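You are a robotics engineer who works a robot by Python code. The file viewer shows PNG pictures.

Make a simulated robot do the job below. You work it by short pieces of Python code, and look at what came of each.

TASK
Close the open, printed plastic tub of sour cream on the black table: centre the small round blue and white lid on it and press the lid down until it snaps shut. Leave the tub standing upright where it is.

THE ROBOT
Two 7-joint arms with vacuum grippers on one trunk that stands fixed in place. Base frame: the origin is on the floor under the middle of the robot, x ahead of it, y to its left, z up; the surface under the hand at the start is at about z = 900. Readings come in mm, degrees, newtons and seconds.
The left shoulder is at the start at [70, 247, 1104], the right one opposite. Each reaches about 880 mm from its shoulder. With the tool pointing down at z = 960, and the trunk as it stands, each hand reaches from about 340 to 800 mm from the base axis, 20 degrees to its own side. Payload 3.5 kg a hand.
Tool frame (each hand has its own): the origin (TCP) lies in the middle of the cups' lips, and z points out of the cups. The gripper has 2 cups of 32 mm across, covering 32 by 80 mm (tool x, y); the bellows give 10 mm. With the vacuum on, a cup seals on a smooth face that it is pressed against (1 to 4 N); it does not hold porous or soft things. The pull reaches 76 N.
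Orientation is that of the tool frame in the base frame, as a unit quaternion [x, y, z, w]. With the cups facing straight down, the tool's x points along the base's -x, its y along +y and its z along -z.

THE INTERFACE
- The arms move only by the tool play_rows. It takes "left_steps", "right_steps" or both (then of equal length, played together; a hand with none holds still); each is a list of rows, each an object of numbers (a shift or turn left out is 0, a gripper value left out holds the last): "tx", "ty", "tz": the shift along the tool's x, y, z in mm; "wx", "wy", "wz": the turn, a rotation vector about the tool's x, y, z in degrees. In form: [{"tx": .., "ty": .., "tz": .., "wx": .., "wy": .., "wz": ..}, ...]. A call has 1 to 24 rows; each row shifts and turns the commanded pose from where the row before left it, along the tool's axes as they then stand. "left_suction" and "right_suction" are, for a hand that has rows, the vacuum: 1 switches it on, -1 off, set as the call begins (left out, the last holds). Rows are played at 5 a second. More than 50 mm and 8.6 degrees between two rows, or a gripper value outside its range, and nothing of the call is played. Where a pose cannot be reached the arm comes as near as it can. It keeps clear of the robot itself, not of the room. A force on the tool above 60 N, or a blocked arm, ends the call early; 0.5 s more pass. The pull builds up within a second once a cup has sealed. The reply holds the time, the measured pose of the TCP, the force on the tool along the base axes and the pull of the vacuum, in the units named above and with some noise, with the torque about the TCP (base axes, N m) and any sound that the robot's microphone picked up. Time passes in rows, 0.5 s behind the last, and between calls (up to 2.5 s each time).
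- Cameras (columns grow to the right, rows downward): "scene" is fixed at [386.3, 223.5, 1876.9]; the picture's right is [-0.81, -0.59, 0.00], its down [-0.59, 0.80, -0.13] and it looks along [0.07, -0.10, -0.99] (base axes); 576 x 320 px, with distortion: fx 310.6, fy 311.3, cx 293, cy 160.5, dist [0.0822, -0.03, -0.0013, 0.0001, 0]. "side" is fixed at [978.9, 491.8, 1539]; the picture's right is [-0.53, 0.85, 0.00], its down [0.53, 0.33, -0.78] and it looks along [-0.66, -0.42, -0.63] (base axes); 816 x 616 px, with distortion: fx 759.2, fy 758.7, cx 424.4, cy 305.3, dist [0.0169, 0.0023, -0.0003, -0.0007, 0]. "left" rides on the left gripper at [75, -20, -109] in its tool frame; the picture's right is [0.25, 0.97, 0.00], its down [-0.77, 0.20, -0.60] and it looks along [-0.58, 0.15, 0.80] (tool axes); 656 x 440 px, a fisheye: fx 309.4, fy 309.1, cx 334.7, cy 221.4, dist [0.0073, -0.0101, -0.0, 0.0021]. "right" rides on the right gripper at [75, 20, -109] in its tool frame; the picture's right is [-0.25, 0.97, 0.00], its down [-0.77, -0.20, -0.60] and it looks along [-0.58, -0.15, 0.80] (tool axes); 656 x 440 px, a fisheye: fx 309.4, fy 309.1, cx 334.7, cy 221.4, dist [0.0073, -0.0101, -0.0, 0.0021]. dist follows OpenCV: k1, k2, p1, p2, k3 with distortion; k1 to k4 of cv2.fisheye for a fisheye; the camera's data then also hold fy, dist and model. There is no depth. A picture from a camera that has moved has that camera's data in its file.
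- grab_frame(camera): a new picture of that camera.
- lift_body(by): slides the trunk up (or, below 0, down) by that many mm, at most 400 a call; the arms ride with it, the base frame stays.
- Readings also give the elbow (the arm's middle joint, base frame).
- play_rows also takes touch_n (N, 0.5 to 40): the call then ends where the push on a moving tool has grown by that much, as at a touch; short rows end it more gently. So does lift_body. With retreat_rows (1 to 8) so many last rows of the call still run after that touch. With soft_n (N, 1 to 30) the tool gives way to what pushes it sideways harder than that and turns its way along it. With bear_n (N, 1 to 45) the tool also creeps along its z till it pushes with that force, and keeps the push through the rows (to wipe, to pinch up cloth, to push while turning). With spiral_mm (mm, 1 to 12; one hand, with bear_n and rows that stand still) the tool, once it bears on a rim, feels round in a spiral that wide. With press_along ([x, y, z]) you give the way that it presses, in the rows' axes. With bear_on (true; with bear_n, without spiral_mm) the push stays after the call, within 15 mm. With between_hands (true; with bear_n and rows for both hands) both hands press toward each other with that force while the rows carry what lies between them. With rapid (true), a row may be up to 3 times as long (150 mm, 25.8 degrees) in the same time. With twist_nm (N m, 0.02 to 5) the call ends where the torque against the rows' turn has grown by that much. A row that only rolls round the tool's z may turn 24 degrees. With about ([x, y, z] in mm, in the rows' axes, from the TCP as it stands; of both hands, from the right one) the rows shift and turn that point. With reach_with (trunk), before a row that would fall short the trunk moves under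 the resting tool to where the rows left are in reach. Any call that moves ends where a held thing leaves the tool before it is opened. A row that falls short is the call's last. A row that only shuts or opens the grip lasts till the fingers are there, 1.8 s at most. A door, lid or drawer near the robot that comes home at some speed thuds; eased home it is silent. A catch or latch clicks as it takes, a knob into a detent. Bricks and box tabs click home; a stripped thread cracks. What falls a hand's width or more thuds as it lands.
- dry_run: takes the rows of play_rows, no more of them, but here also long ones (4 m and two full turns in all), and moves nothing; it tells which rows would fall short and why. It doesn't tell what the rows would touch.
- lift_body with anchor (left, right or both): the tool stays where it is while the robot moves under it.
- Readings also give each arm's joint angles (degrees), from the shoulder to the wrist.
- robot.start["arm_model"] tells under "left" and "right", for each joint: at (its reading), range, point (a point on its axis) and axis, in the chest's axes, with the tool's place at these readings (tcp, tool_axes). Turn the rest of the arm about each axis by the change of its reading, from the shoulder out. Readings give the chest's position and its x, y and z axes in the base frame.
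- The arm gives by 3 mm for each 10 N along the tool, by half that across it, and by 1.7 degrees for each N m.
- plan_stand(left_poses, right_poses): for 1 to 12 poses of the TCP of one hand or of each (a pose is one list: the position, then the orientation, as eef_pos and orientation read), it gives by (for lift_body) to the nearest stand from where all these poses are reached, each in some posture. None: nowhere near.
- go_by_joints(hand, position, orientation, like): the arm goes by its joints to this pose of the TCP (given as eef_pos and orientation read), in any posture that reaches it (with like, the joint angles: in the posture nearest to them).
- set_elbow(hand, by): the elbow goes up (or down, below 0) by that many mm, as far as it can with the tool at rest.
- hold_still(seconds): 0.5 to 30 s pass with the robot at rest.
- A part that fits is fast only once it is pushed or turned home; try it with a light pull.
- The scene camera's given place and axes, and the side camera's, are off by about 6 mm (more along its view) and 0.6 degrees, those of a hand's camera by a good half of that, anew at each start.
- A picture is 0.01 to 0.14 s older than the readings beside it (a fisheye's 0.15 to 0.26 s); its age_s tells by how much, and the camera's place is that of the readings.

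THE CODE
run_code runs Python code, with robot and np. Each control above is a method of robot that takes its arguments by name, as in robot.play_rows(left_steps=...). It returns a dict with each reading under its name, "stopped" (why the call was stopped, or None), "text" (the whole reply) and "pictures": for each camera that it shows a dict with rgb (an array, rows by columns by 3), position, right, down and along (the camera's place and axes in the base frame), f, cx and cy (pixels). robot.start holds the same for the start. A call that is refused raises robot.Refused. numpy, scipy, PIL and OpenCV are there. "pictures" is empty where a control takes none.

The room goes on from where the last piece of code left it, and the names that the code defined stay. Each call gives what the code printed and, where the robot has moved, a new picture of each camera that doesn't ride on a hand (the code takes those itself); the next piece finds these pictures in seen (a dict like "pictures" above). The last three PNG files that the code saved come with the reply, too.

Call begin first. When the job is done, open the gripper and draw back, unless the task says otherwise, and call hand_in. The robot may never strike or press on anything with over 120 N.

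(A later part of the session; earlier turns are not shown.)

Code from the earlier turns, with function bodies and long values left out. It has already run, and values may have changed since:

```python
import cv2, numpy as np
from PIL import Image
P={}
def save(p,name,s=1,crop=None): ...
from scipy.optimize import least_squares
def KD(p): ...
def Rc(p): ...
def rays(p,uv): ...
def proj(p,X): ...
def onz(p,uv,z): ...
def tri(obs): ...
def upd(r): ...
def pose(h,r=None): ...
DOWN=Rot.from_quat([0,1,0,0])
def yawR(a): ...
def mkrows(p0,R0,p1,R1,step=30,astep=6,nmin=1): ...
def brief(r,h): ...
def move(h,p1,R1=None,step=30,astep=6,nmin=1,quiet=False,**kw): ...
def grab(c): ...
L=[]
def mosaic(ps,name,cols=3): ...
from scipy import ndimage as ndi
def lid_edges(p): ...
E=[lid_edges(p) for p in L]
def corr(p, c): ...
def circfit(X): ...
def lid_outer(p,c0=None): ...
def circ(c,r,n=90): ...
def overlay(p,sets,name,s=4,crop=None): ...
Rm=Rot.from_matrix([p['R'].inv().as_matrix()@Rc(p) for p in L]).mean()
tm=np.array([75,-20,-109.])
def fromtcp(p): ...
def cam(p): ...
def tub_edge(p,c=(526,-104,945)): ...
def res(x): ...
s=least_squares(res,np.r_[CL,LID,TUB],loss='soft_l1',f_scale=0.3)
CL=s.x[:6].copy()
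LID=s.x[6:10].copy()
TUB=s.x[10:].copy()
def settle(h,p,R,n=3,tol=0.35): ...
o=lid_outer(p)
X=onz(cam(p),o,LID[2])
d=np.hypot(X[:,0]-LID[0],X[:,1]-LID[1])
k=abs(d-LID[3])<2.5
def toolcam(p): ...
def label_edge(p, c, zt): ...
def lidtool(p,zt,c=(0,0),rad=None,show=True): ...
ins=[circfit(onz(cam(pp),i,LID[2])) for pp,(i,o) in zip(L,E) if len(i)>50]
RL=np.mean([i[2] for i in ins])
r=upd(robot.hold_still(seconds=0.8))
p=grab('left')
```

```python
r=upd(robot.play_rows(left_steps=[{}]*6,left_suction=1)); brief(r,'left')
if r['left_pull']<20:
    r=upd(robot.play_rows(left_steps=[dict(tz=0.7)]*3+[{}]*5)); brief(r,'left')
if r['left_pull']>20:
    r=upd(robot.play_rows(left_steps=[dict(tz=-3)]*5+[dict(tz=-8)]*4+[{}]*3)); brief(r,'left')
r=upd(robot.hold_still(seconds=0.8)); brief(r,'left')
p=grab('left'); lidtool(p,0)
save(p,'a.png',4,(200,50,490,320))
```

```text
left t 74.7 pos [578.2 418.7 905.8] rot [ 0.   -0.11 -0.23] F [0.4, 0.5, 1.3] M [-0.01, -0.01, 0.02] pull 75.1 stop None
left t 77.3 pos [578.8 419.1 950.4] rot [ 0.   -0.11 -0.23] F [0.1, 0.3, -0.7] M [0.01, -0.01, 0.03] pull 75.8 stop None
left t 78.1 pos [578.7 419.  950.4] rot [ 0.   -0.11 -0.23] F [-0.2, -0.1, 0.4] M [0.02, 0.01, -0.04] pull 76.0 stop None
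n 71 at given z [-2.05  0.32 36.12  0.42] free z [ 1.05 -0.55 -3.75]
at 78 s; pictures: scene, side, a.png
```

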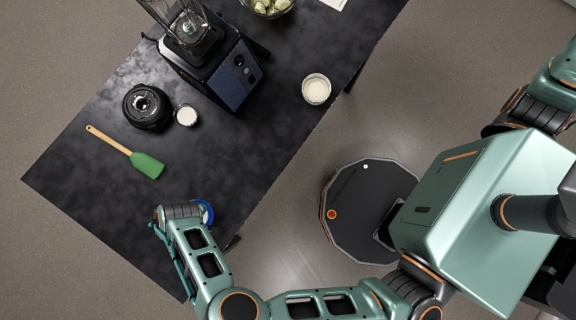

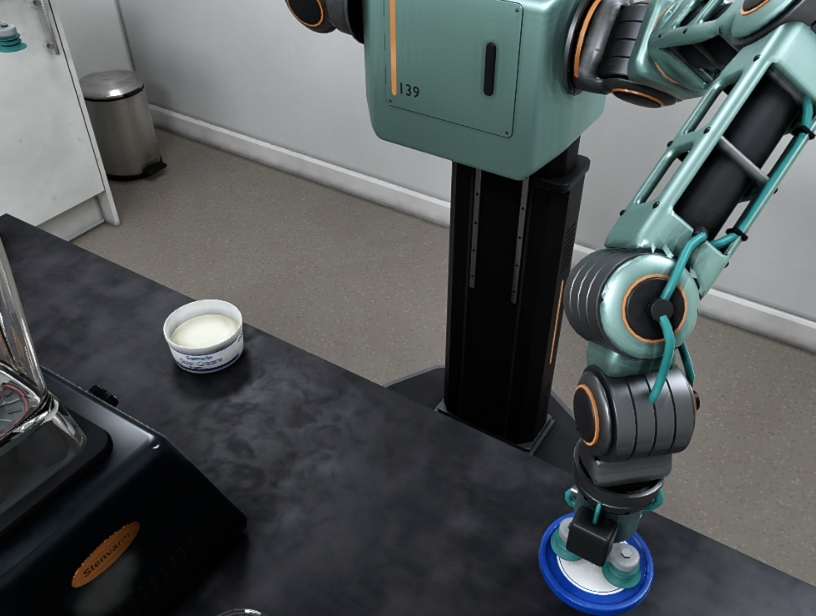

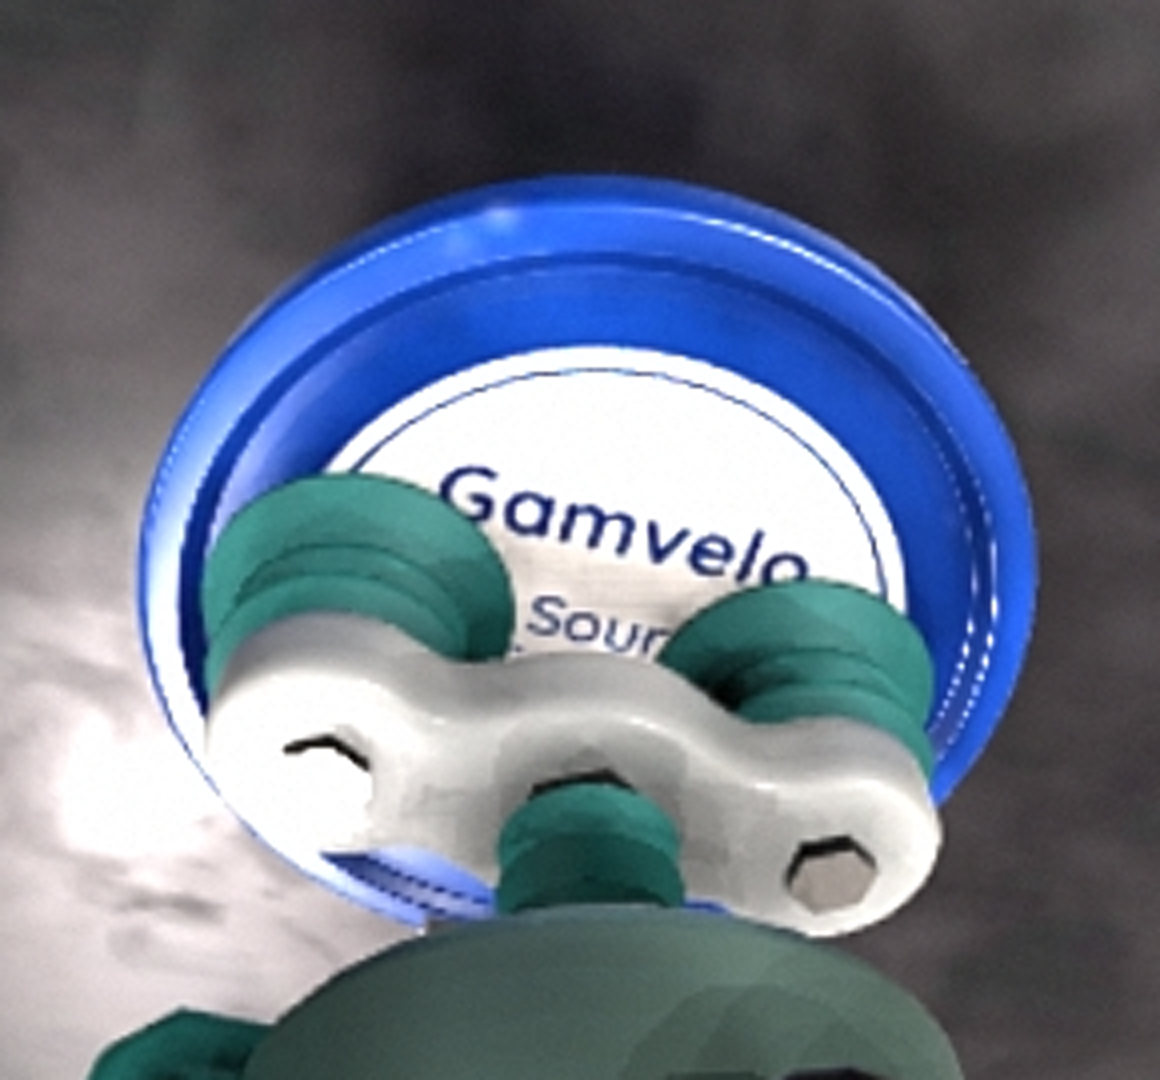

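```python
PH=p
q=toolcam(p)
e=label_edge(p,(0,0),-3.5)
for zt in (-2,-3,-4,-5,-6):
    X=onz(q,e,zt); f=circfit(X); d=np.hypot(X[:,0]-f[0],X[:,1]-f[1])-f[2]; k=abs(d)<0.3
    print(zt,len(e),circfit(X[k]).round(2))
o=lid_outer(p)
def rect(p,q,z,c=(0,0),half=60,s=8):
    g=np.arange(-half,half,1/s); yy,xx=np.meshgrid(g,-g)  # picture: right=+y tool, up=+x tool
    uv=proj(q,np.c_[xx.ravel()+c[0],yy.ravel()+c[1],np.full(xx.size,z)]).astype(np.float32)
    return cv2.remap(p['rgb'],uv[:,0].reshape(xx.shape),uv[:,1].reshape(xx.shape),cv2.INTER_CUBIC)
im=rect(p,q,-4).copy()
for rr in (34,42,48.6): cv2.circle(im,(480,480),int(rr*8),(255,0,0),1)
Image.fromarray(im).save('a.png')
```

```text
-2 70 [-1.95 -0.26 36.57  0.17]
-3 70 [-1.24 -0.49 36.23  0.16]
-4 70 [-0.53 -0.72 35.89  0.16]
-5 70 [ 0.18 -0.95 35.54  0.16]
-6 70 [ 0.91 -1.2  35.2   0.17]
at 78 s; pictures: a.png
```

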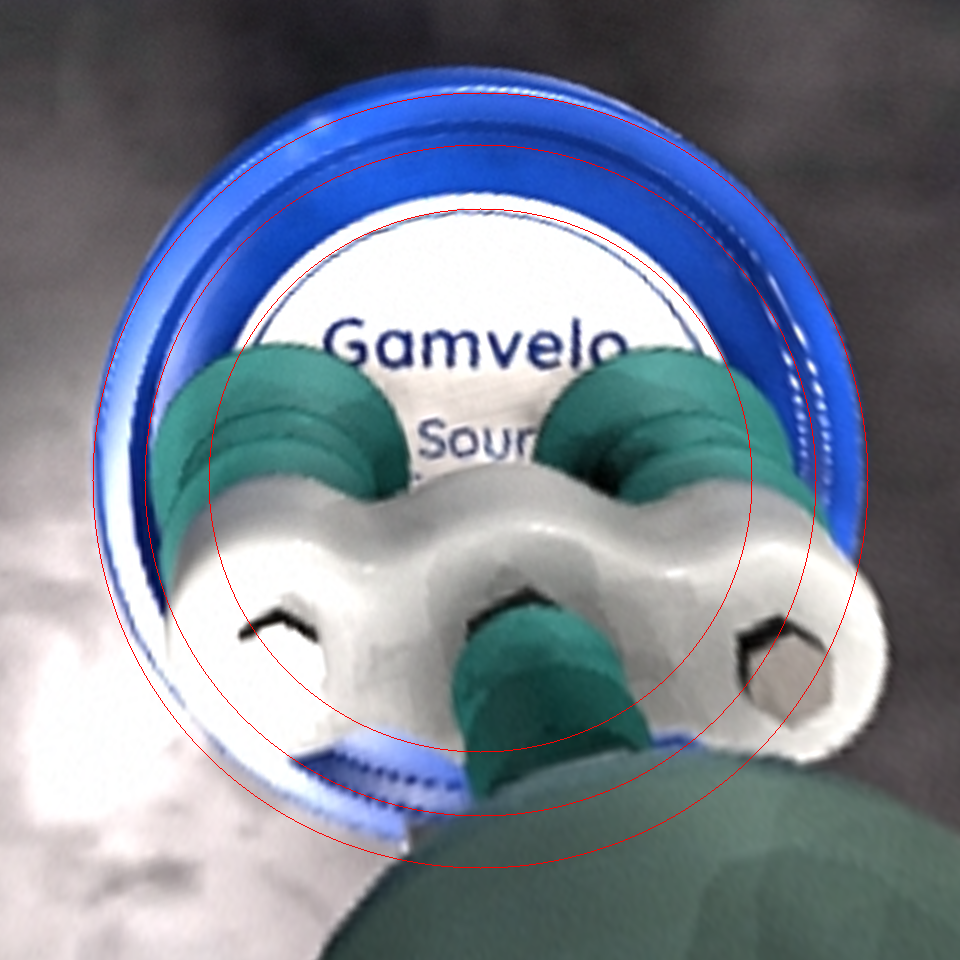

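```python
X=onz(q,e,-2); ang=np.degrees(np.arctan2(X[:,1],X[:,0])); k=(ang>-52)&(ang<52)
for zt in (-1,-2,-3):
    X=onz(q,e[k],zt)
    s1=least_squares(lambda c:np.hypot(X[:,0]-c[0],X[:,1]-c[1])-34.05,[0,0]); print(zt,circfit(X).round(2),s1.x.round(2))
# silhouette: blue minus red edge
im=PH['rgb'].astype(float); pts=[]
for a in np.radians(np.arange(-180,180,3)):
    t=np.arange(44,56,0.05); uv=proj(q,np.c_[t*np.cos(a),t*np.sin(a),-2+0*t])
    v=np.array([ndi.map_coordinates(im[...,k],[uv[:,1],uv[:,0]],order=1) for k in range(3)]); b=v[2]-v[1]
    if b.max()<35: continue
    j=np.where(b>b[max(0,np.where(b>25)[0][-1]-20):].max()/2)[0][-1]
    pts.append((np.degrees(a),t[j]))
print(np.array(pts).round(1).tolist())
r=move('left',[570,400,1030],DOWN,step=20)
r=move('left',[526,100,1030],DOWN,step=25)
r=move('left',[526.4,-105.7,1030],DOWN,step=25)
r=upd(robot.hold_still(seconds=0.7)); brief(r,'left')
p=grab('left'); save(p,'a.png',2)
```

```text
-1 [ 0.4   0.16 34.36  0.04] [0.76 0.17]
-2 [ 1.09 -0.07 34.04  0.04] [ 1.07 -0.07]
-3 [ 1.77 -0.3  33.72  0.04] [ 1.39 -0.3 ]
[[-174.0, 45.4], [-171.0, 45.8], [-168.0, 48.9], [-165.0, 48.7], [-162.0, 48.8], [-159.0, 48.9], [-156.0, 48.9], [-153.0, 49.0], [-150.0, 48.9], [-117.0, 48.7], [-114.0, 48.9], [-111.0, 48.8], [-108.0, 48.7], [-105.0, 48.8], [-102.0, 48.9], [-99.0, 48.9], [-96.0, 48.9], [-93.0, 48.8], [-90.0, 48.9], [-87.0, 48.9], [-84.0, 49.0], [-81.0, 49.1], [-78.0, 49.1], [-75.0, 49.2], [-72.0, 49.2], [-69.0, 49.3], [-66.0, 49.3], [-63.0, 49.4], [-60.0, 49.6], [-57.0, 49.7], [-54.0, 49.9], [-51.0, 50.1], [-48.0, 50.4], [-45.0, 50.6], [-42.0, 50.8], [-39.0, 51.0], [-36.0, 51.2], [-33.0, 51.2], [-30.0, 51.4], [-27.0, 51.4], [-24.0, 51.5], [-21.0, 51.5], [-18.0, 51.6], [-15.0, 51.5], [-12.0, 51.6], [-9.0, 51.5], [-6.0, 51.5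], [-3.0, 51.4], [0.0, 51.3], [3.0, 51.2], [6.0, 51.0], [9.0, 50.9], [12.0, 50.7], [15.0, 50.6], [18.0, 50.3], [21.0, 50.1], [24.0, 49.9], [27.0, 49.7], [30.0, 49.6], [33.0, 49.5], [36.0, 49.5], [39.0, 49.5], [42.0, 49.5], [45.0, 49.5], [48.0, 49.4], [51.0, 49.4], [54.0, 49.4], [57.0, 49.4], [60.0, 49.4], [63.0, 49.4], [66.0, 49.4], [69.0, 49.4], [72.0, 49.4], [75.0, 49.3], [78.0, 49.4], [81.0, 49.4], [84.0, 49.4], [87.0, 49.4], [90.0, 49.4], [93.0, 49.5], [96.0, 49.5], [99.0, 49.4], [102.0, 49.5], [141.0, 45.9], [144.0, 44.8]]
left t 79.5 pos [ 571.8  400.4 1028.7] rot [-0.34  0.23  0.34] F [0.4, -0.7, 0.9] M [-0.01, 0.0, 0.01] pull 75.6 stop None
left t 82.7 pos [ 526.7   97.4 1030.5] rot [ 0.    0.23 -0.23] F [-0.6, 0.1, -0.2] M [-0.01, 0.01, 0.04] pull 75.7 stop None
left t 85.1 pos [ 524.3 -104.9 1030.2] rot [-0.11 -0.34  0.34] F [1.0, -0.8, 0.0] M [-0.02, -0.01, -0.02] pull 75.8 stop None
left t 85.8 pos [ 524.3 -105.  1030.2] rot [-0.11 -0.46  0.34] F [0.0, -0.3, 0.1] M [0.03, 0.0, 0.02] pull 75.5 stop None
at 86 s; pictures: scene, side, a.png
```

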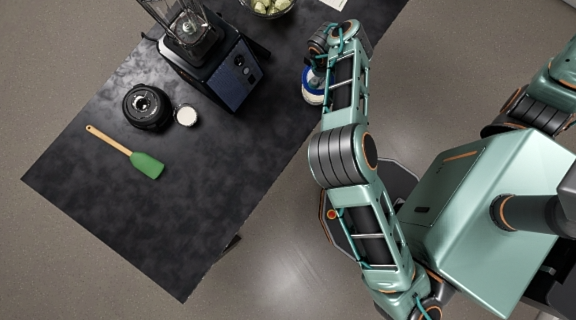

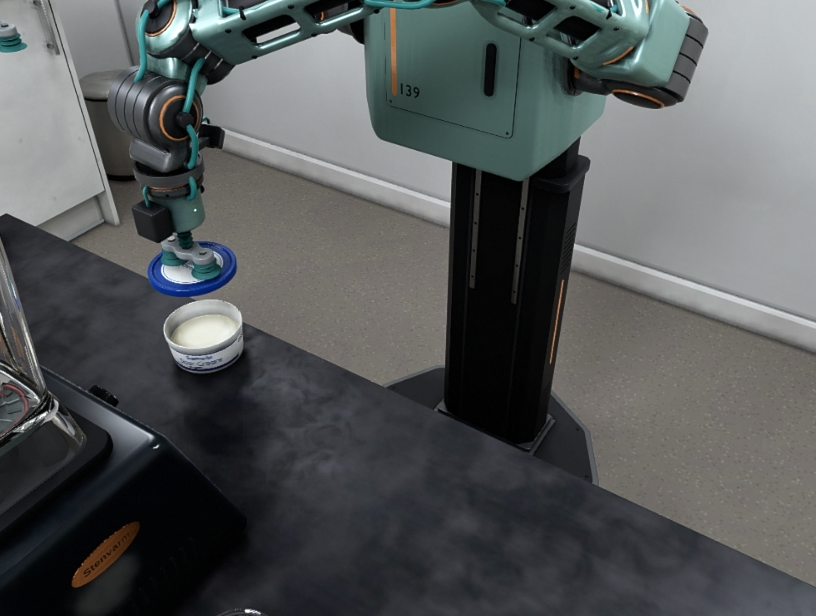

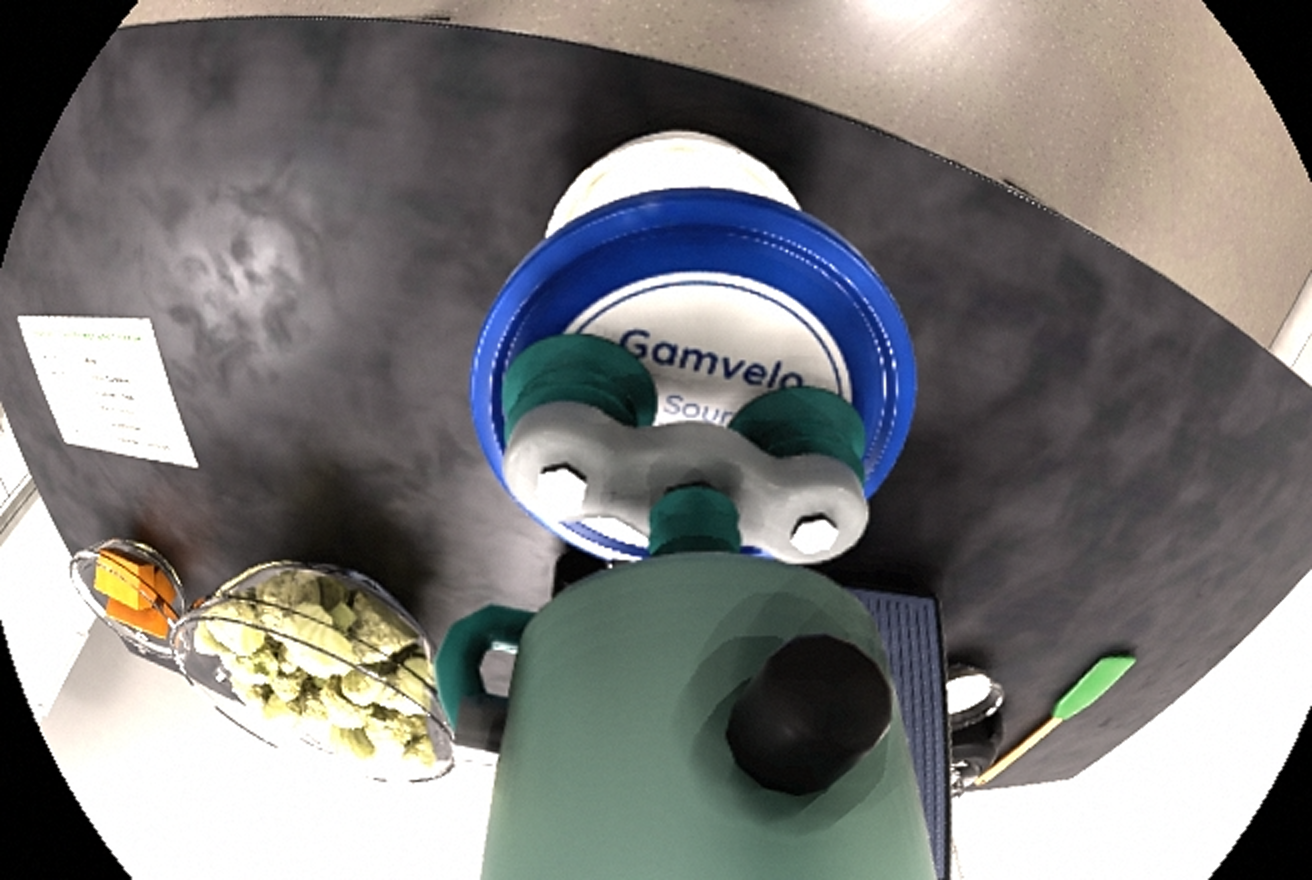

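```python
TGT=np.array([527.4,-106.3])
r=move('left',[*TGT,972],DOWN,step=12)
p0,R0=pose('right')
rows=mkrows(p0,R0,[550,-320,985],yawR(35),step=40)
t=robot.dry_run(right_steps=rows)['text']; print(t)
if 'every row' in t:
    r=move('right',[550,-320,985],yawR(35),step=20)
r=upd(robot.hold_still(seconds=0.7)); brief(r,'left')
pr=grab('right'); save(pr,'b.png',2)
p=grab('left'); 
overlay(p,[(proj(cam(p),circ(TUB[:3],TUB[3])),(255,0,0))],'a.png',4,(200,50,490,320))
```

```text
left t 87.3 pos [ 528.5 -103.9  970.9] rot [ 0.34 -0.11 -0.23] F [0.3, 0.0, 0.7] M [-0.01, -0.01, 0.0] pull 75.3 stop None
every row is in reach
right t 90.4 pos [ 551.2 -317.9  985.1] rot [ 0.    0.35 34.91] F [0.2, 0.4, -0.7] M [0.01, -0.03, -0.02] pull 0.0 stop None
left t 91.1 pos [ 528.4 -103.1  970.9] rot [ 0.46  0.   -0.23] F [0.5, -0.2, -0.1] M [-0.02, 0.0, 0.01] pull 75.1 stop None
at 91 s; pictures: scene, side, b.png, a.png
```

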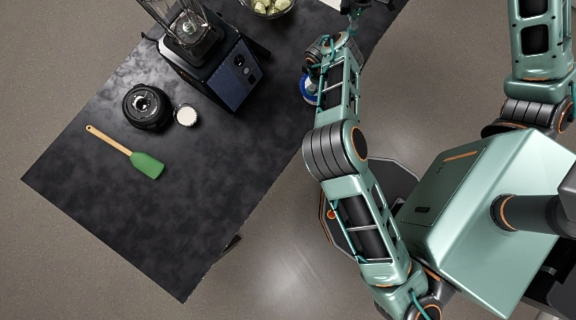

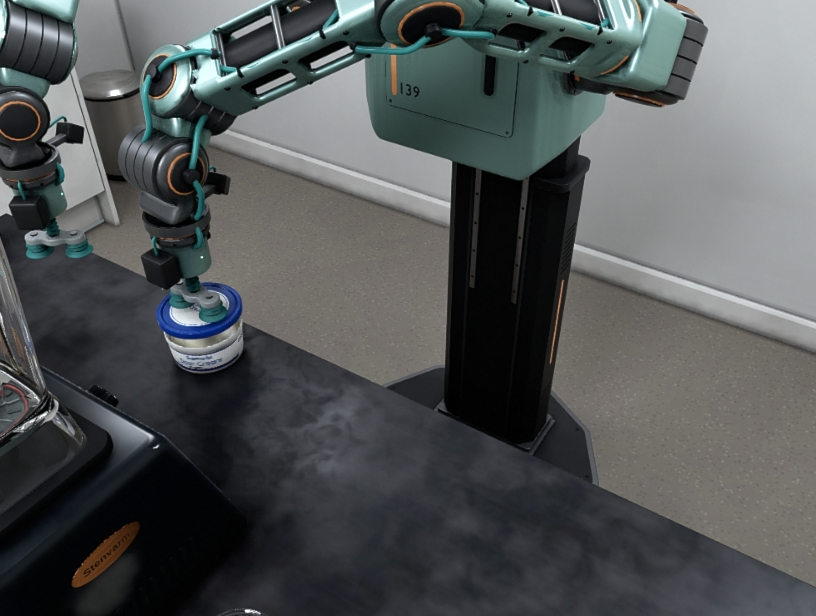

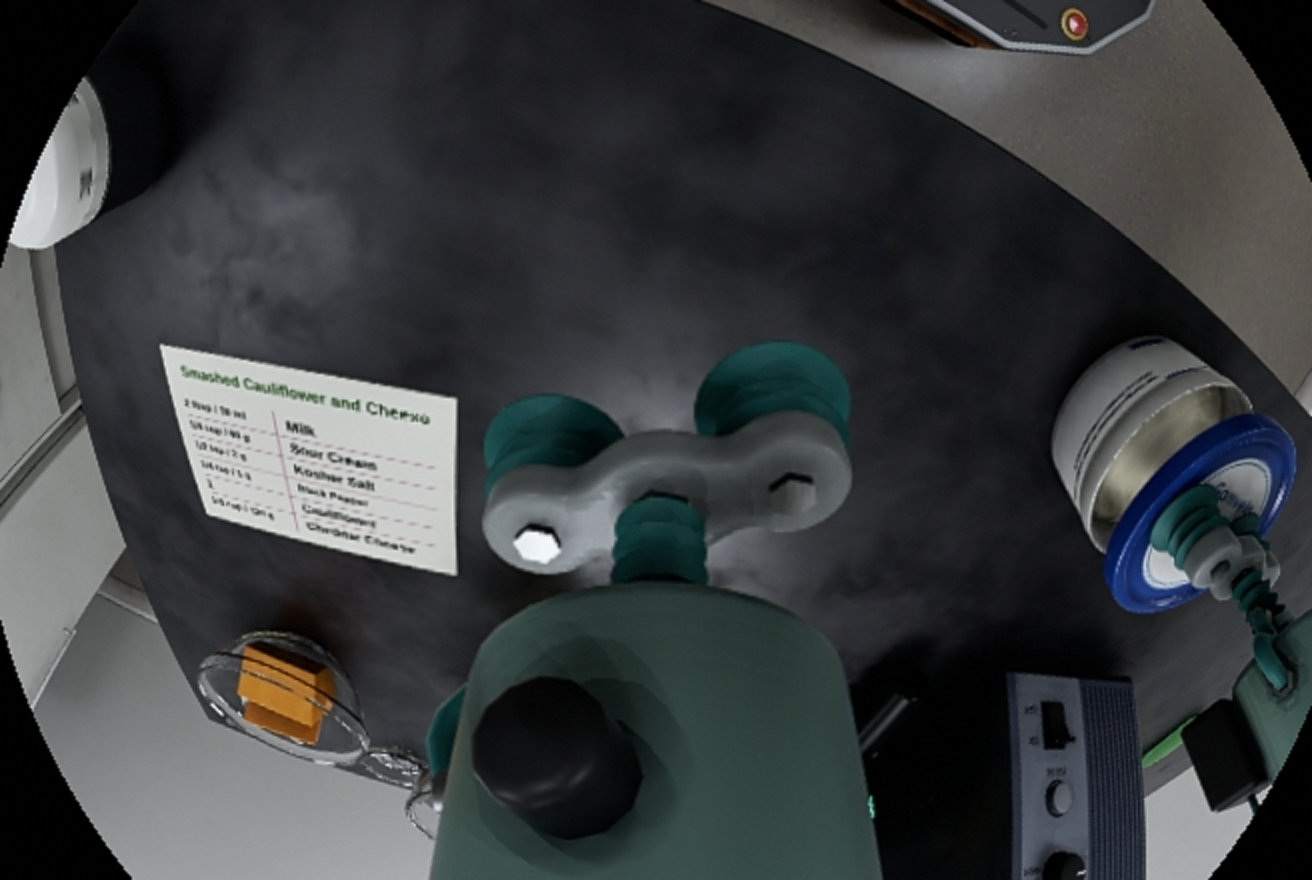

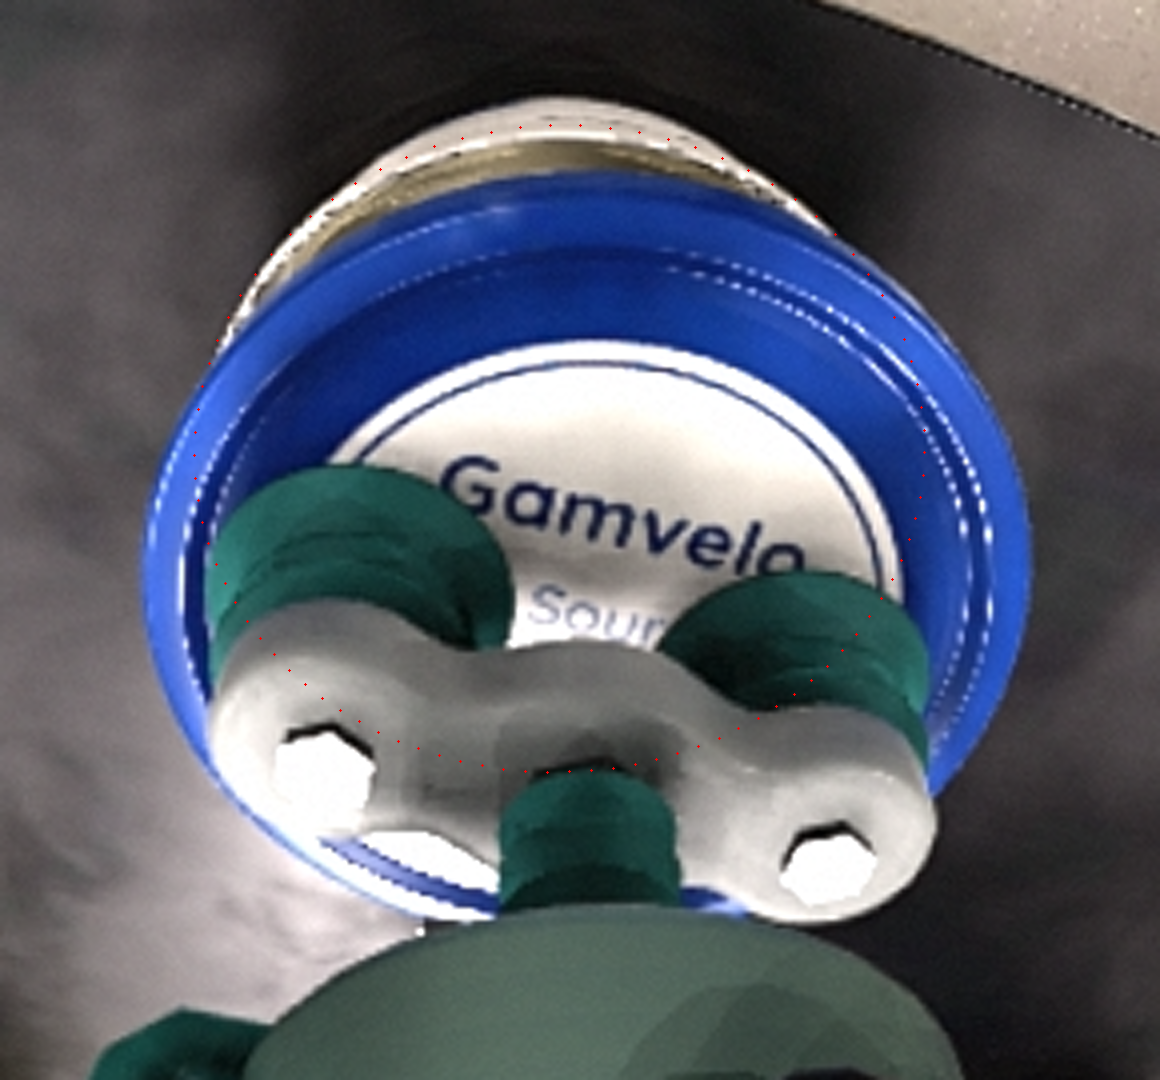

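```python
def virt(q,c,half=75,N=900):
    c=np.array(c,float); a=c-q['position']; D=np.linalg.norm(a); a/=D
    rt=np.cross(a,[0,0,1.]); rt/=np.linalg.norm(rt); dn=np.cross(a,rt)
    g=np.linspace(-half,half,N); u,v=np.meshgrid(g,g)
    W=c+u.reshape(-1,1)*rt+v.reshape(-1,1)*dn
    uv=proj(q,W).astype(np.float32)
    return cv2.remap(q['rgb'],uv[:,0].reshape(N,N),uv[:,1].reshape(N,N),cv2.INTER_CUBIC)
def look(name='v.png'):
    pr=grab('right'); ps=grab('side'); pl=grab('left')
    a=virt(pr,[526,-106,935],N=700); b=virt(ps,[526,-106,935],N=700)
    Image.fromarray(np.hstack([a,b])).save(name)
    overlay(pl,[(proj(cam(pl),circ(TUB[:3],TUB[3])),(255,0,0))],'l.png',4,(200,50,490,320))
    return pr,ps,pl
r=move('left',[*TGT,956],DOWN,step=3)
for i in range(5):
    r=upd(robot.hold_still(seconds=0.5)); brief(r,'left')
    p0,R0=pose('left')
    if np.linalg.norm(p0[:2]-TGT)<0.7: break
    d=(TGT-p0[:2])*0.8
    r=move('left',[p0[0]+d[0],p0[1]+d[1],955],R0,nmin=1,quiet=True)
V=look()
```

```text
left t 92.7 pos [ 524.7 -105.4  956.2] rot [-0.34  0.23  0.34] F [0.0, -0.3, -0.6] M [-0.05, -0.01, 0.03] pull 75.4 stop None
left t 93.2 pos [ 524.7 -105.6  956.5] rot [-0.34  0.11  0.23] F [-0.5, 0.7, 0.2] M [-0.02, 0.05, 0.02] pull 75.7 stop None
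left t 94.3 pos [ 529.  -107.6  955.2] rot [-0.34  0.11  0.23] F [1.2, 0.7, 0.2] M [0.02, -0.02, -0.01] pull 75.7 stop None
left t 95.3 pos [ 526.2 -106.2  956. ] rot [-0.34  0.    0.23] F [0.5, 0.0, 0.1] M [0.02, 0.01, 0.0] pull 75.6 stop None
left t 96.4 pos [ 526.9 -105.9  954. ] rot [-0.46  0.11  0.23] F [-0.1, 0.0, 1.1] M [0.05, 0.0, 0.02] pull 75.5 stop None
at 96 s; pictures: scene, side, v.png, l.png
```

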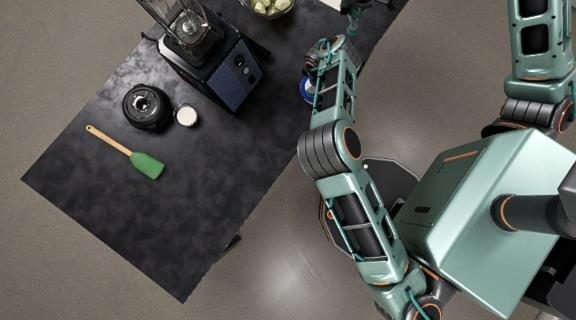

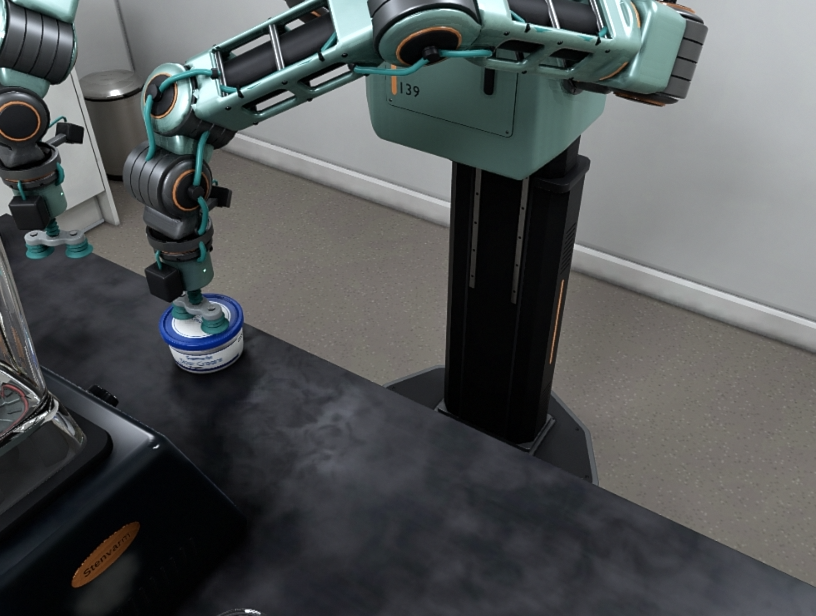

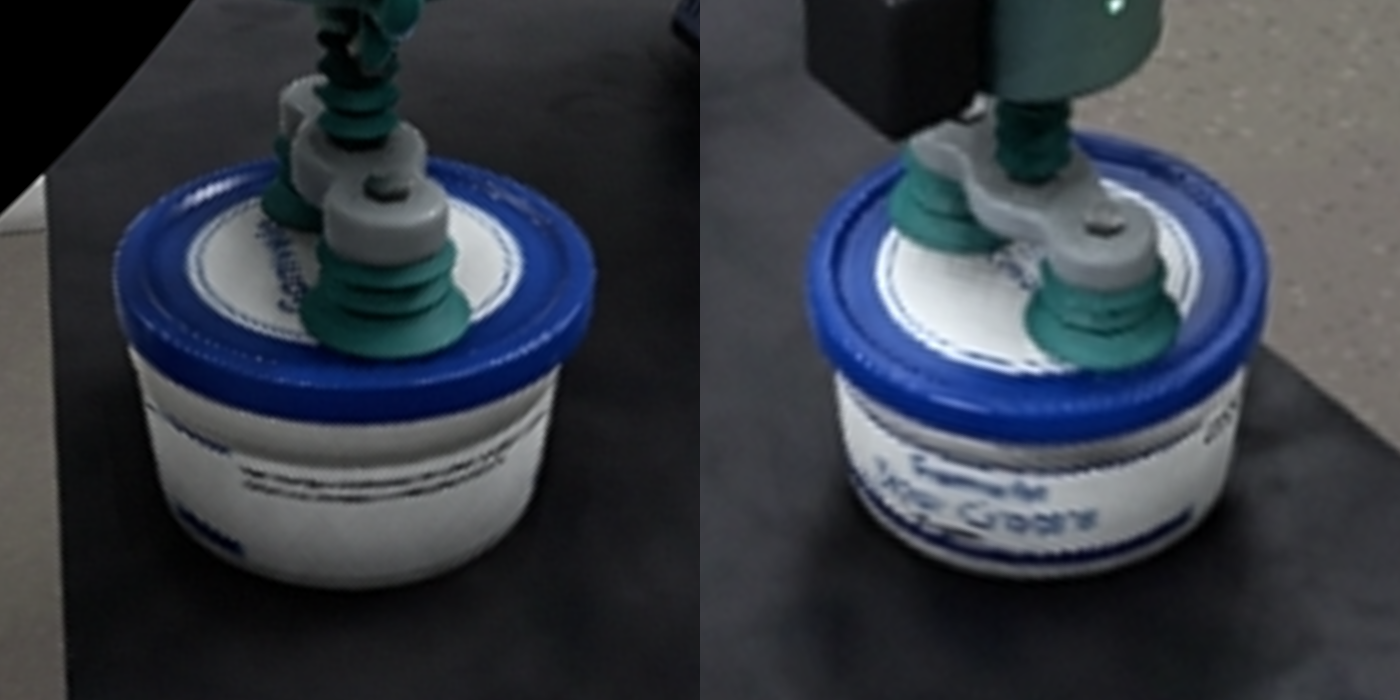

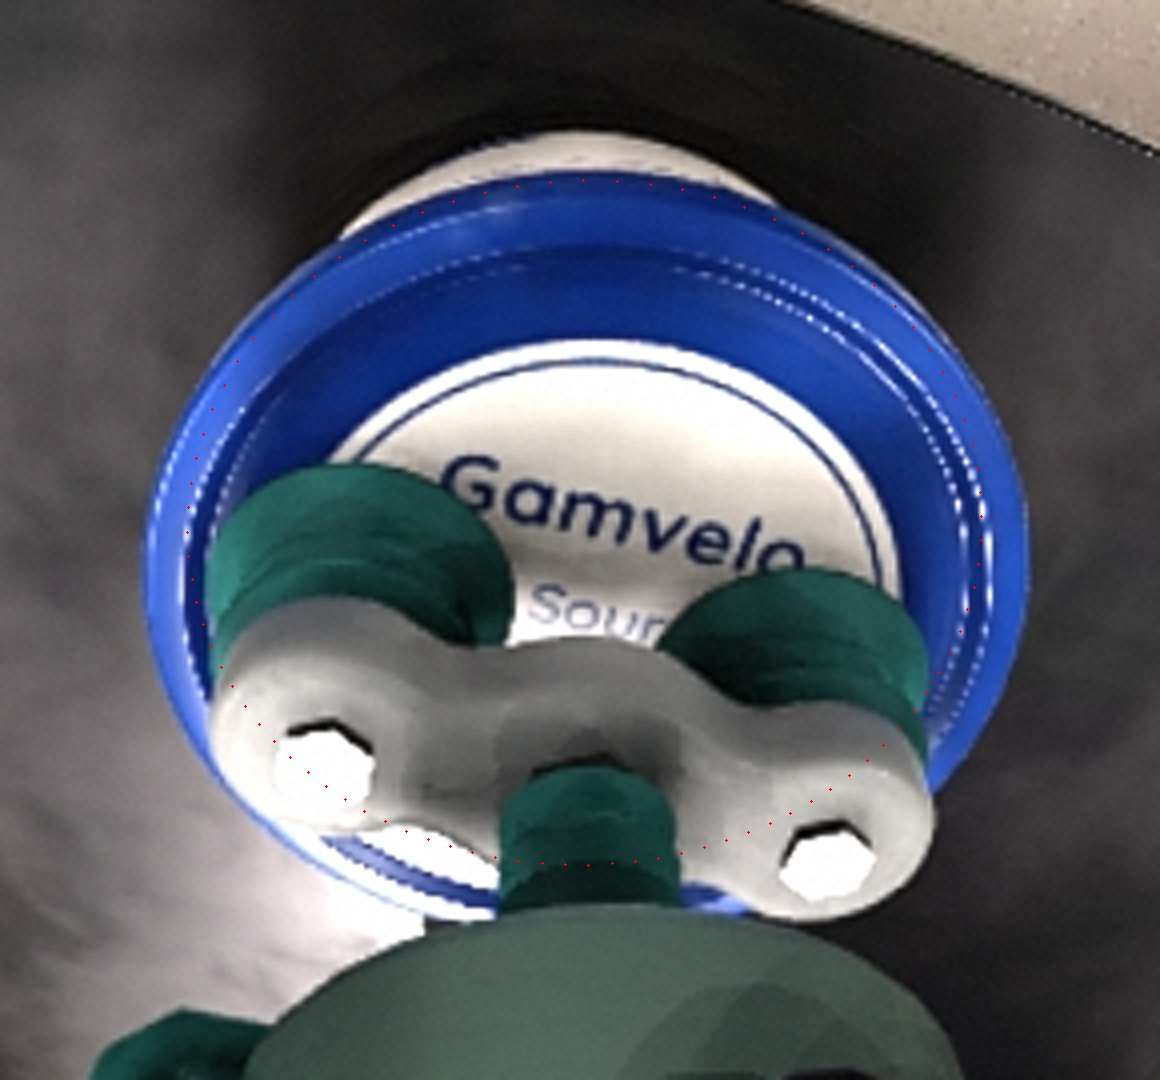

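```python
def edges(im,rowsy,mode,x0=60,x1=840):
    out=[]
    for y in rowsy:
        row=im[y-2:y+3].astype(float).mean(0)
        v=row[:,2]-row[:,0] if mode=='lid' else row.mean(1)
        v=ndi.gaussian_filter1d(v,2); g=np.gradient(v)
        if mode=='lid':
            j=np.where(v>30)[0]; l=j[0]; r=j[-1]
            l=l-15+np.argmax(g[l-15:l+15]); r=r-15+np.argmin(g[r-15:r+15])
        else:
            l=x0+np.argmax(g[x0:x0+110]); r=x1-110+np.argmin(g[x1-110:x1])
        out.append((y,l,r,(l+r)/2,r-l))
    return np.array(out)
a=virt(V[0],[526,-106,935],N=700); b=virt(V[1],[526,-106,935],N=700)
print(edges(a,range(240,330,15),'lid')); print(edges(a,range(370,500,15),'tub',100,590))
print(edges(b,range(240,330,15),'lid')); print(edges(b,range(385,480,15),'tub',100,590))
a0=virt(pr,[526,-106,935],N=700); b0=virt(P['side'],[526,-106,935],N=700)
print(edges(b0,range(290,480,15),'tub',100,590))
Image.fromarray(np.hstack([np.clip(a0*1.6,0,255).astype(np.uint8),np.clip(a*1.6,0,255).astype(np.uint8)])).save('v.png')
```

```text
[[240.  122.  585.  353.5 463. ]
 [255.  116.  591.  353.5 475. ]
 [270.  115.  594.  354.5 479. ]
 [285.  115.  593.  354.  478. ]
 [300.  118.  591.  354.5 473. ]
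 [315.  120.  589.  354.5 469. ]]
[[370.  136.  559.  347.5 423. ]
 [385.  140.  555.  347.5 415. ]
 [400.  143.  552.  347.5 409. ]
 [415.  146.  549.  347.5 403. ]
 [430.  149.  545.  347.  396. ]
 [445.  152.  543.  347.5 391. ]
 [460.  156.  540.  348.  384. ]
 [475.  159.  535.  347.  376. ]
 [490.  163.  532.  347.5 369. ]]
[[240.  112.  562.  337.  450. ]
 [255.  108.  566.  337.  458. ]
 [270.  107.  568.  337.5 461. ]
 [285.  106.  566.  336.  460. ]
 [300.  107.  566.  336.5 459. ]
 [315.  110.  564.  337.  454. ]]
[[385.  137.  541.  339.  404. ]
 [400.  139.  541.  340.  402. ]
 [415.  140.  538.  339.  398. ]
 [430.  143.  535.  339.  392. ]
 [445.  146.  532.  339.  386. ]
 [460.  151.  529.  340.  378. ]
 [475.  160.  525.  342.5 365. ]]
[[290.  125.  555.  340.  430. ]
 [305.  124.  555.  339.5 431. ]
 [320.  126.  554.  340.  428. ]
 [335.  127.  550.  338.5 423. ]
 [350.  130.  545.  337.5 415. ]
 [365.  134.  527.  330.5 393. ]
 [380.  135.  504.  319.5 369. ]
 [395.  138.  493.  315.5 355. ]
 [410.  140.  522.  331.  382. ]
 [425.  142.  536.  339.  394. ]
 [440.  145.  503.  324.  358. ]
 [455.  150.  530.  340.  380. ]
 [470.  157.  525.  341.  368. ]]
at 96 s; pictures: v.png
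```

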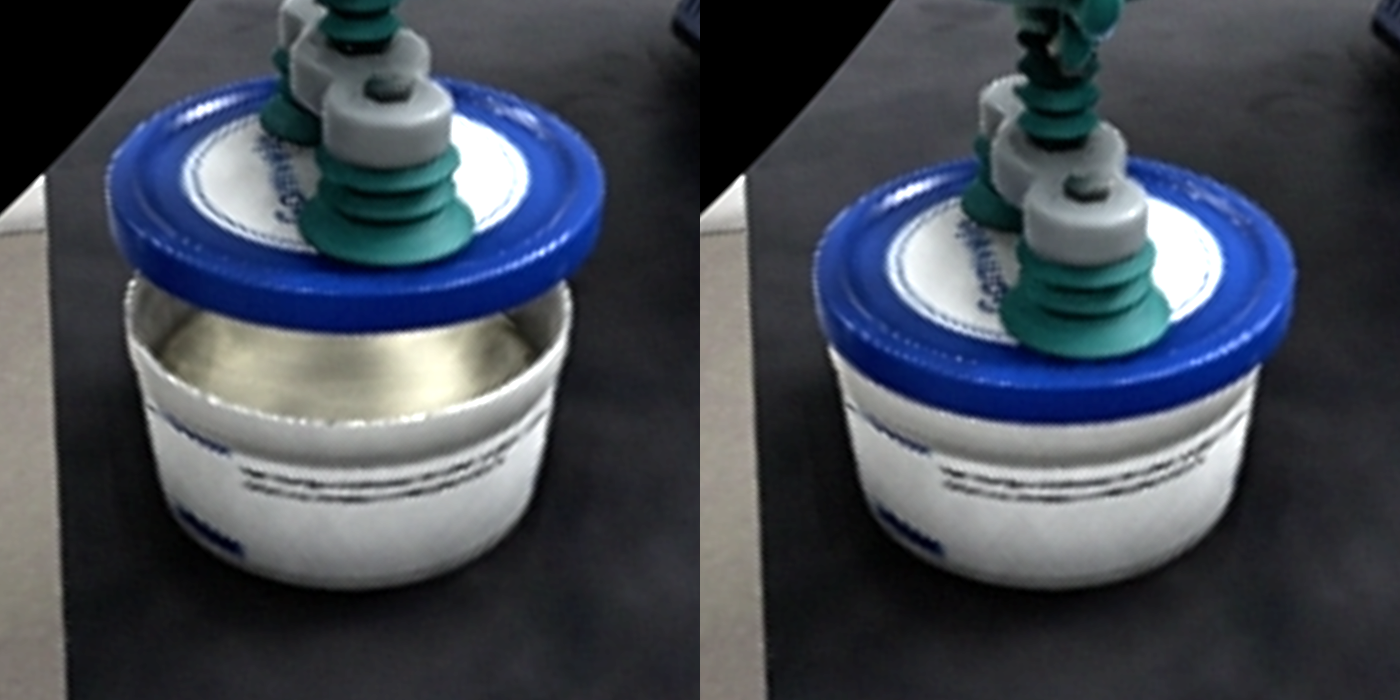

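```python
def offs():
    pr=grab('right'); ps=grab('side')
    a=virt(pr,[526,-106,935],N=700); b=virt(ps,[526,-106,935],N=700)
    la=edges(a,range(255,310,10),'lid')[:,3].mean(); lb=edges(b,range(255,310,10),'lid')[:,3].mean()
    ta=np.median(edges(a,range(395,480,10),'tub',100,590)[:,3]); tb=np.median(edges(b,range(395,460,10),'tub',100,590)[:,3])
    u=(la-ta-0.7)*0.209; v=(lb-tb-0.3)*0.213
    d=np.linalg.solve([[0.98,-0.2],[-0.8,0.6]],[u,v]); print('lid-tub',d.round(2),'u,v',round(u,2),round(v,2),'tub px',ta,tb)
    return d
d=offs()
p0,R0=pose('left'); TGT=p0[:2]-d*np.array([1,0.7]); print(TGT)
for i in range(6):
    p0,R0=pose('left'); dd=(TGT-p0[:2])*0.7
    r=move('left',[p0[0]+dd[0],p0[1]+dd[1],954.5],DOWN if i==0 else R0,nmin=1,quiet=True)
    r=upd(robot.hold_still(seconds=0.5)); brief(r,'left'); d=offs()
    if np.linalg.norm(pose('left')[0][:2]-TGT)<0.6: break
V=look()
```

```text
lid-tub [1.59 1.31] u,v 1.3 -0.49 tub px 347.5 339.0
[ 525.3075     -106.81478333]
left t 97.5 pos [ 525.9 -107.3  953.9] rot [ 0.34  0.   -0.23] F [-0.5, 0.1, 0.4] M [-0.06, 0.01, 0.01] pull 75.6 stop None
lid-tub [ 0.76 -0.07] u,v 0.76 -0.65 tub px 347.0 339.0
left t 98.5 pos [ 527.  -106.7  955.1] rot [ 0.34  0.   -0.23] F [0.0, 0.0, 0.3] M [-0.01, 0.01, 0.02] pull 76.1 stop None
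lid-tub [ 0.78 -0.08] u,v 0.78 -0.67 tub px 347.0 339.0
left t 99.5 pos [ 525.4 -105.9  954.1] rot [ 0.34  0.   -0.23] F [-0.2, -0.1, 0.4] M [0.0, -0.01, 0.05] pull 75.5 stop None
lid-tub [-0.68 -0.06] u,v -0.65 0.5 tub px 347.0 339.0
left t 100.5 pos [ 524.7 -108.5  955. ] rot [ 0.34  0.   -0.23] F [0.2, 0.0, -0.9] M [0.02, 0.0, -0.02] pull 75.3 stop None
lid-tub [-0.75 -1.37] u,v -0.46 -0.22 tub px 346.5 339.0
left t 101.4 pos [ 525.4 -107.2  954.7] rot [ 0.34  0.   -0.11] F [0.4, -0.5, 0.5] M [0.01, 0.0, -0.02] pull 75.3 stop None
lid-tub [-0.78 -0.46] u,v -0.67 0.34 tub px 347.5 339.0
at 101 s; pictures: scene, side, v.png, l.png
```

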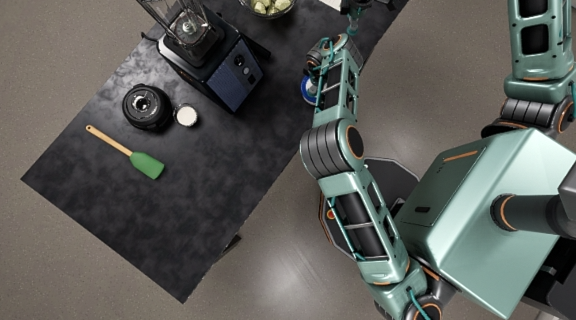

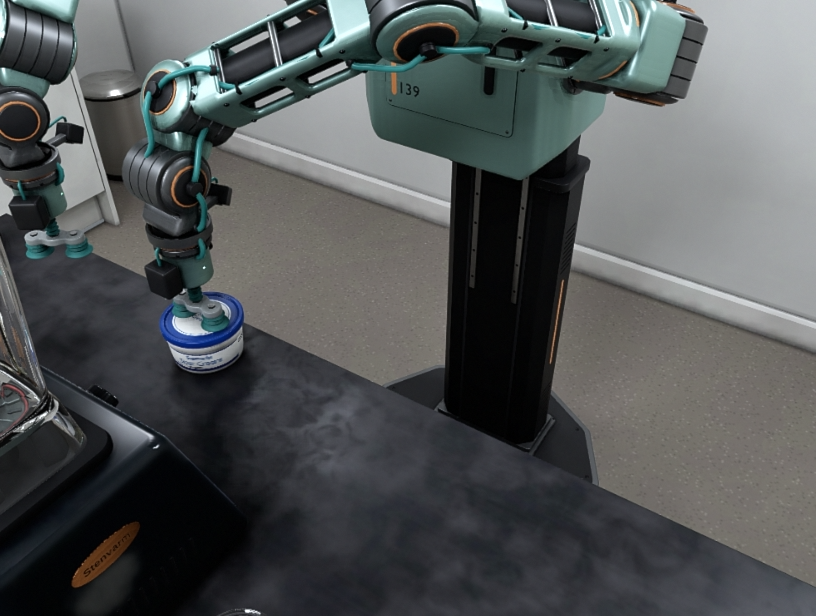

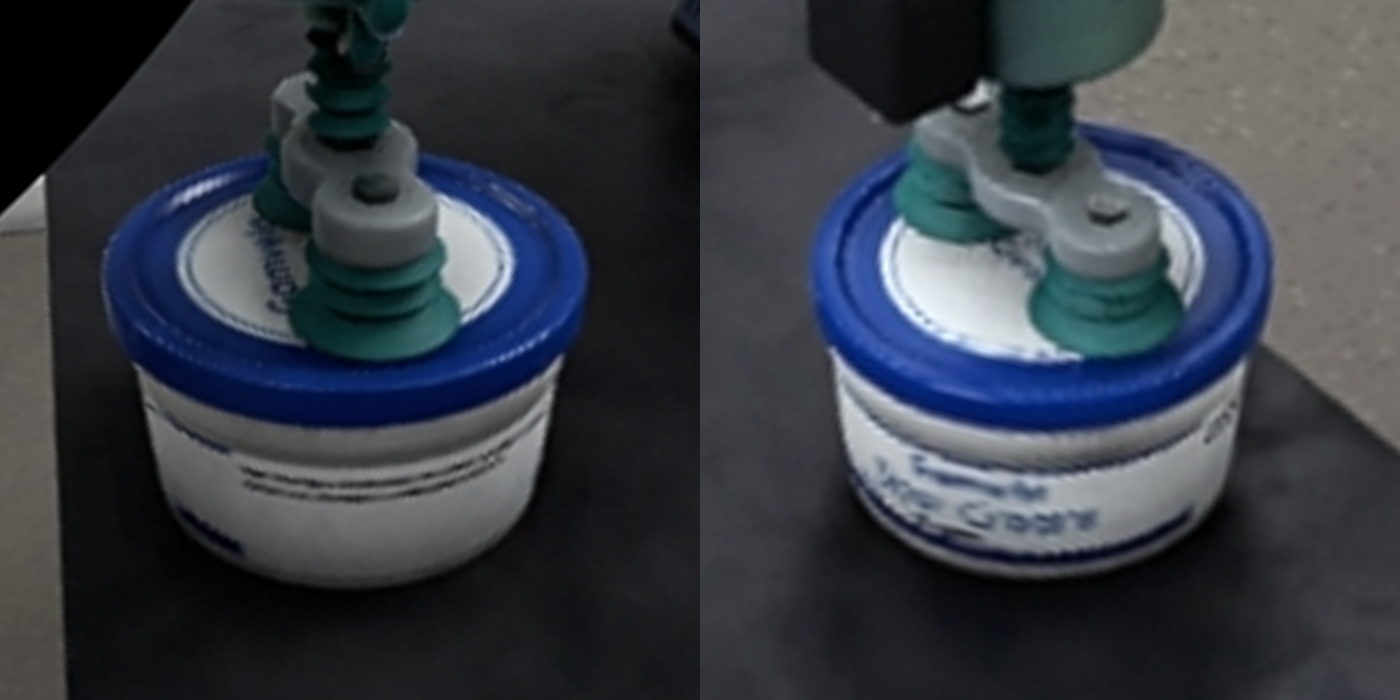

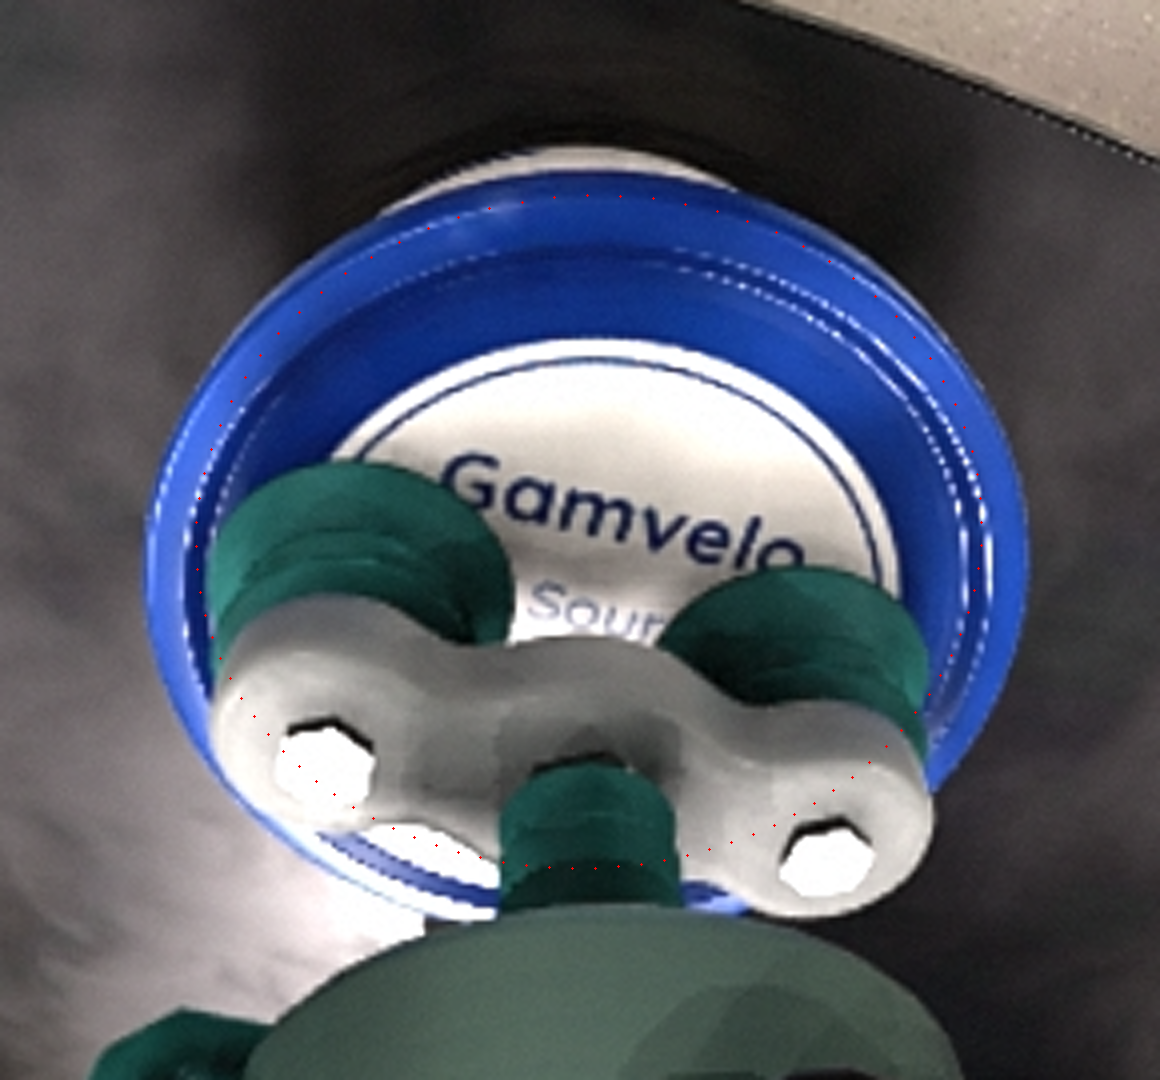

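```python
r=upd(robot.play_rows(left_steps=[dict(tx=-0.6,ty=0.4,tz=0.5)]+[dict(tz=0.8)]*22,touch_n=4)); print(r['text'])
r=upd(robot.hold_still(seconds=0.8)); brief(r,'left'); d=offs()
V=look()
```

```text
time_s: 103.9
left_eef_pos: [528.2, -106.2, 946.8]
left_orientation: [0.001, 1.0, 0.0, 0.001]
left_wrist_force: [-1.0, 1.7, 0.5]
left_moment: [-0.09, -0.02, 0.02]
left_pull: 75.9
left_joint angles: [113.7, -19.7, 50.2, 70.7, 49.4, -35.7, 5.5]
left_elbow: [380.1, 104.8, 1316.4]
right_eef_pos: [551.3, -318.1, 985.1]
right_orientation: [-0.3, 0.954, 0.0, -0.003]
right_wrist_force: [-0.3, -0.3, -0.1]
right_moment: [0.01, 0.0, -0.01]
right_pull: 0.0
right_joint angles: [134.3, 19.7, 12.4, 100.4, 27.2, -32.0, -55.4]
right_elbow: [333.8, -360.0, 1421.8]
left joints allow a turn about the tool's z of: [20.0, -190.0]
trunk travel left (down, up): [-700.0, 140.0]
chest position: [0.4, -0.2, 1203.7]
chest axes: [[1.0, 0.0, 0.0001], [0.0, 1.0, 0.0], [-0.0001, 0.0, 1.0]]
heard: snap
stopped in row 10 (left hand): the force on the tool changed by as much as was asked; the commanded pose now lies on the row's line, as far along as the tool got
left t 104.7 pos [ 527.7 -107.5  948.5] rot [ 0.   -0.11 -0.11] F [0.5, 2.8, 0.8] M [-0.08, -0.04, -0.02] pull 76.0 stop None
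lid-tub [-0.22 -0.43] u,v -0.13 -0.08 tub px 351.0 336.0
at 105 s; pictures: scene, side, v.png, l.png
```

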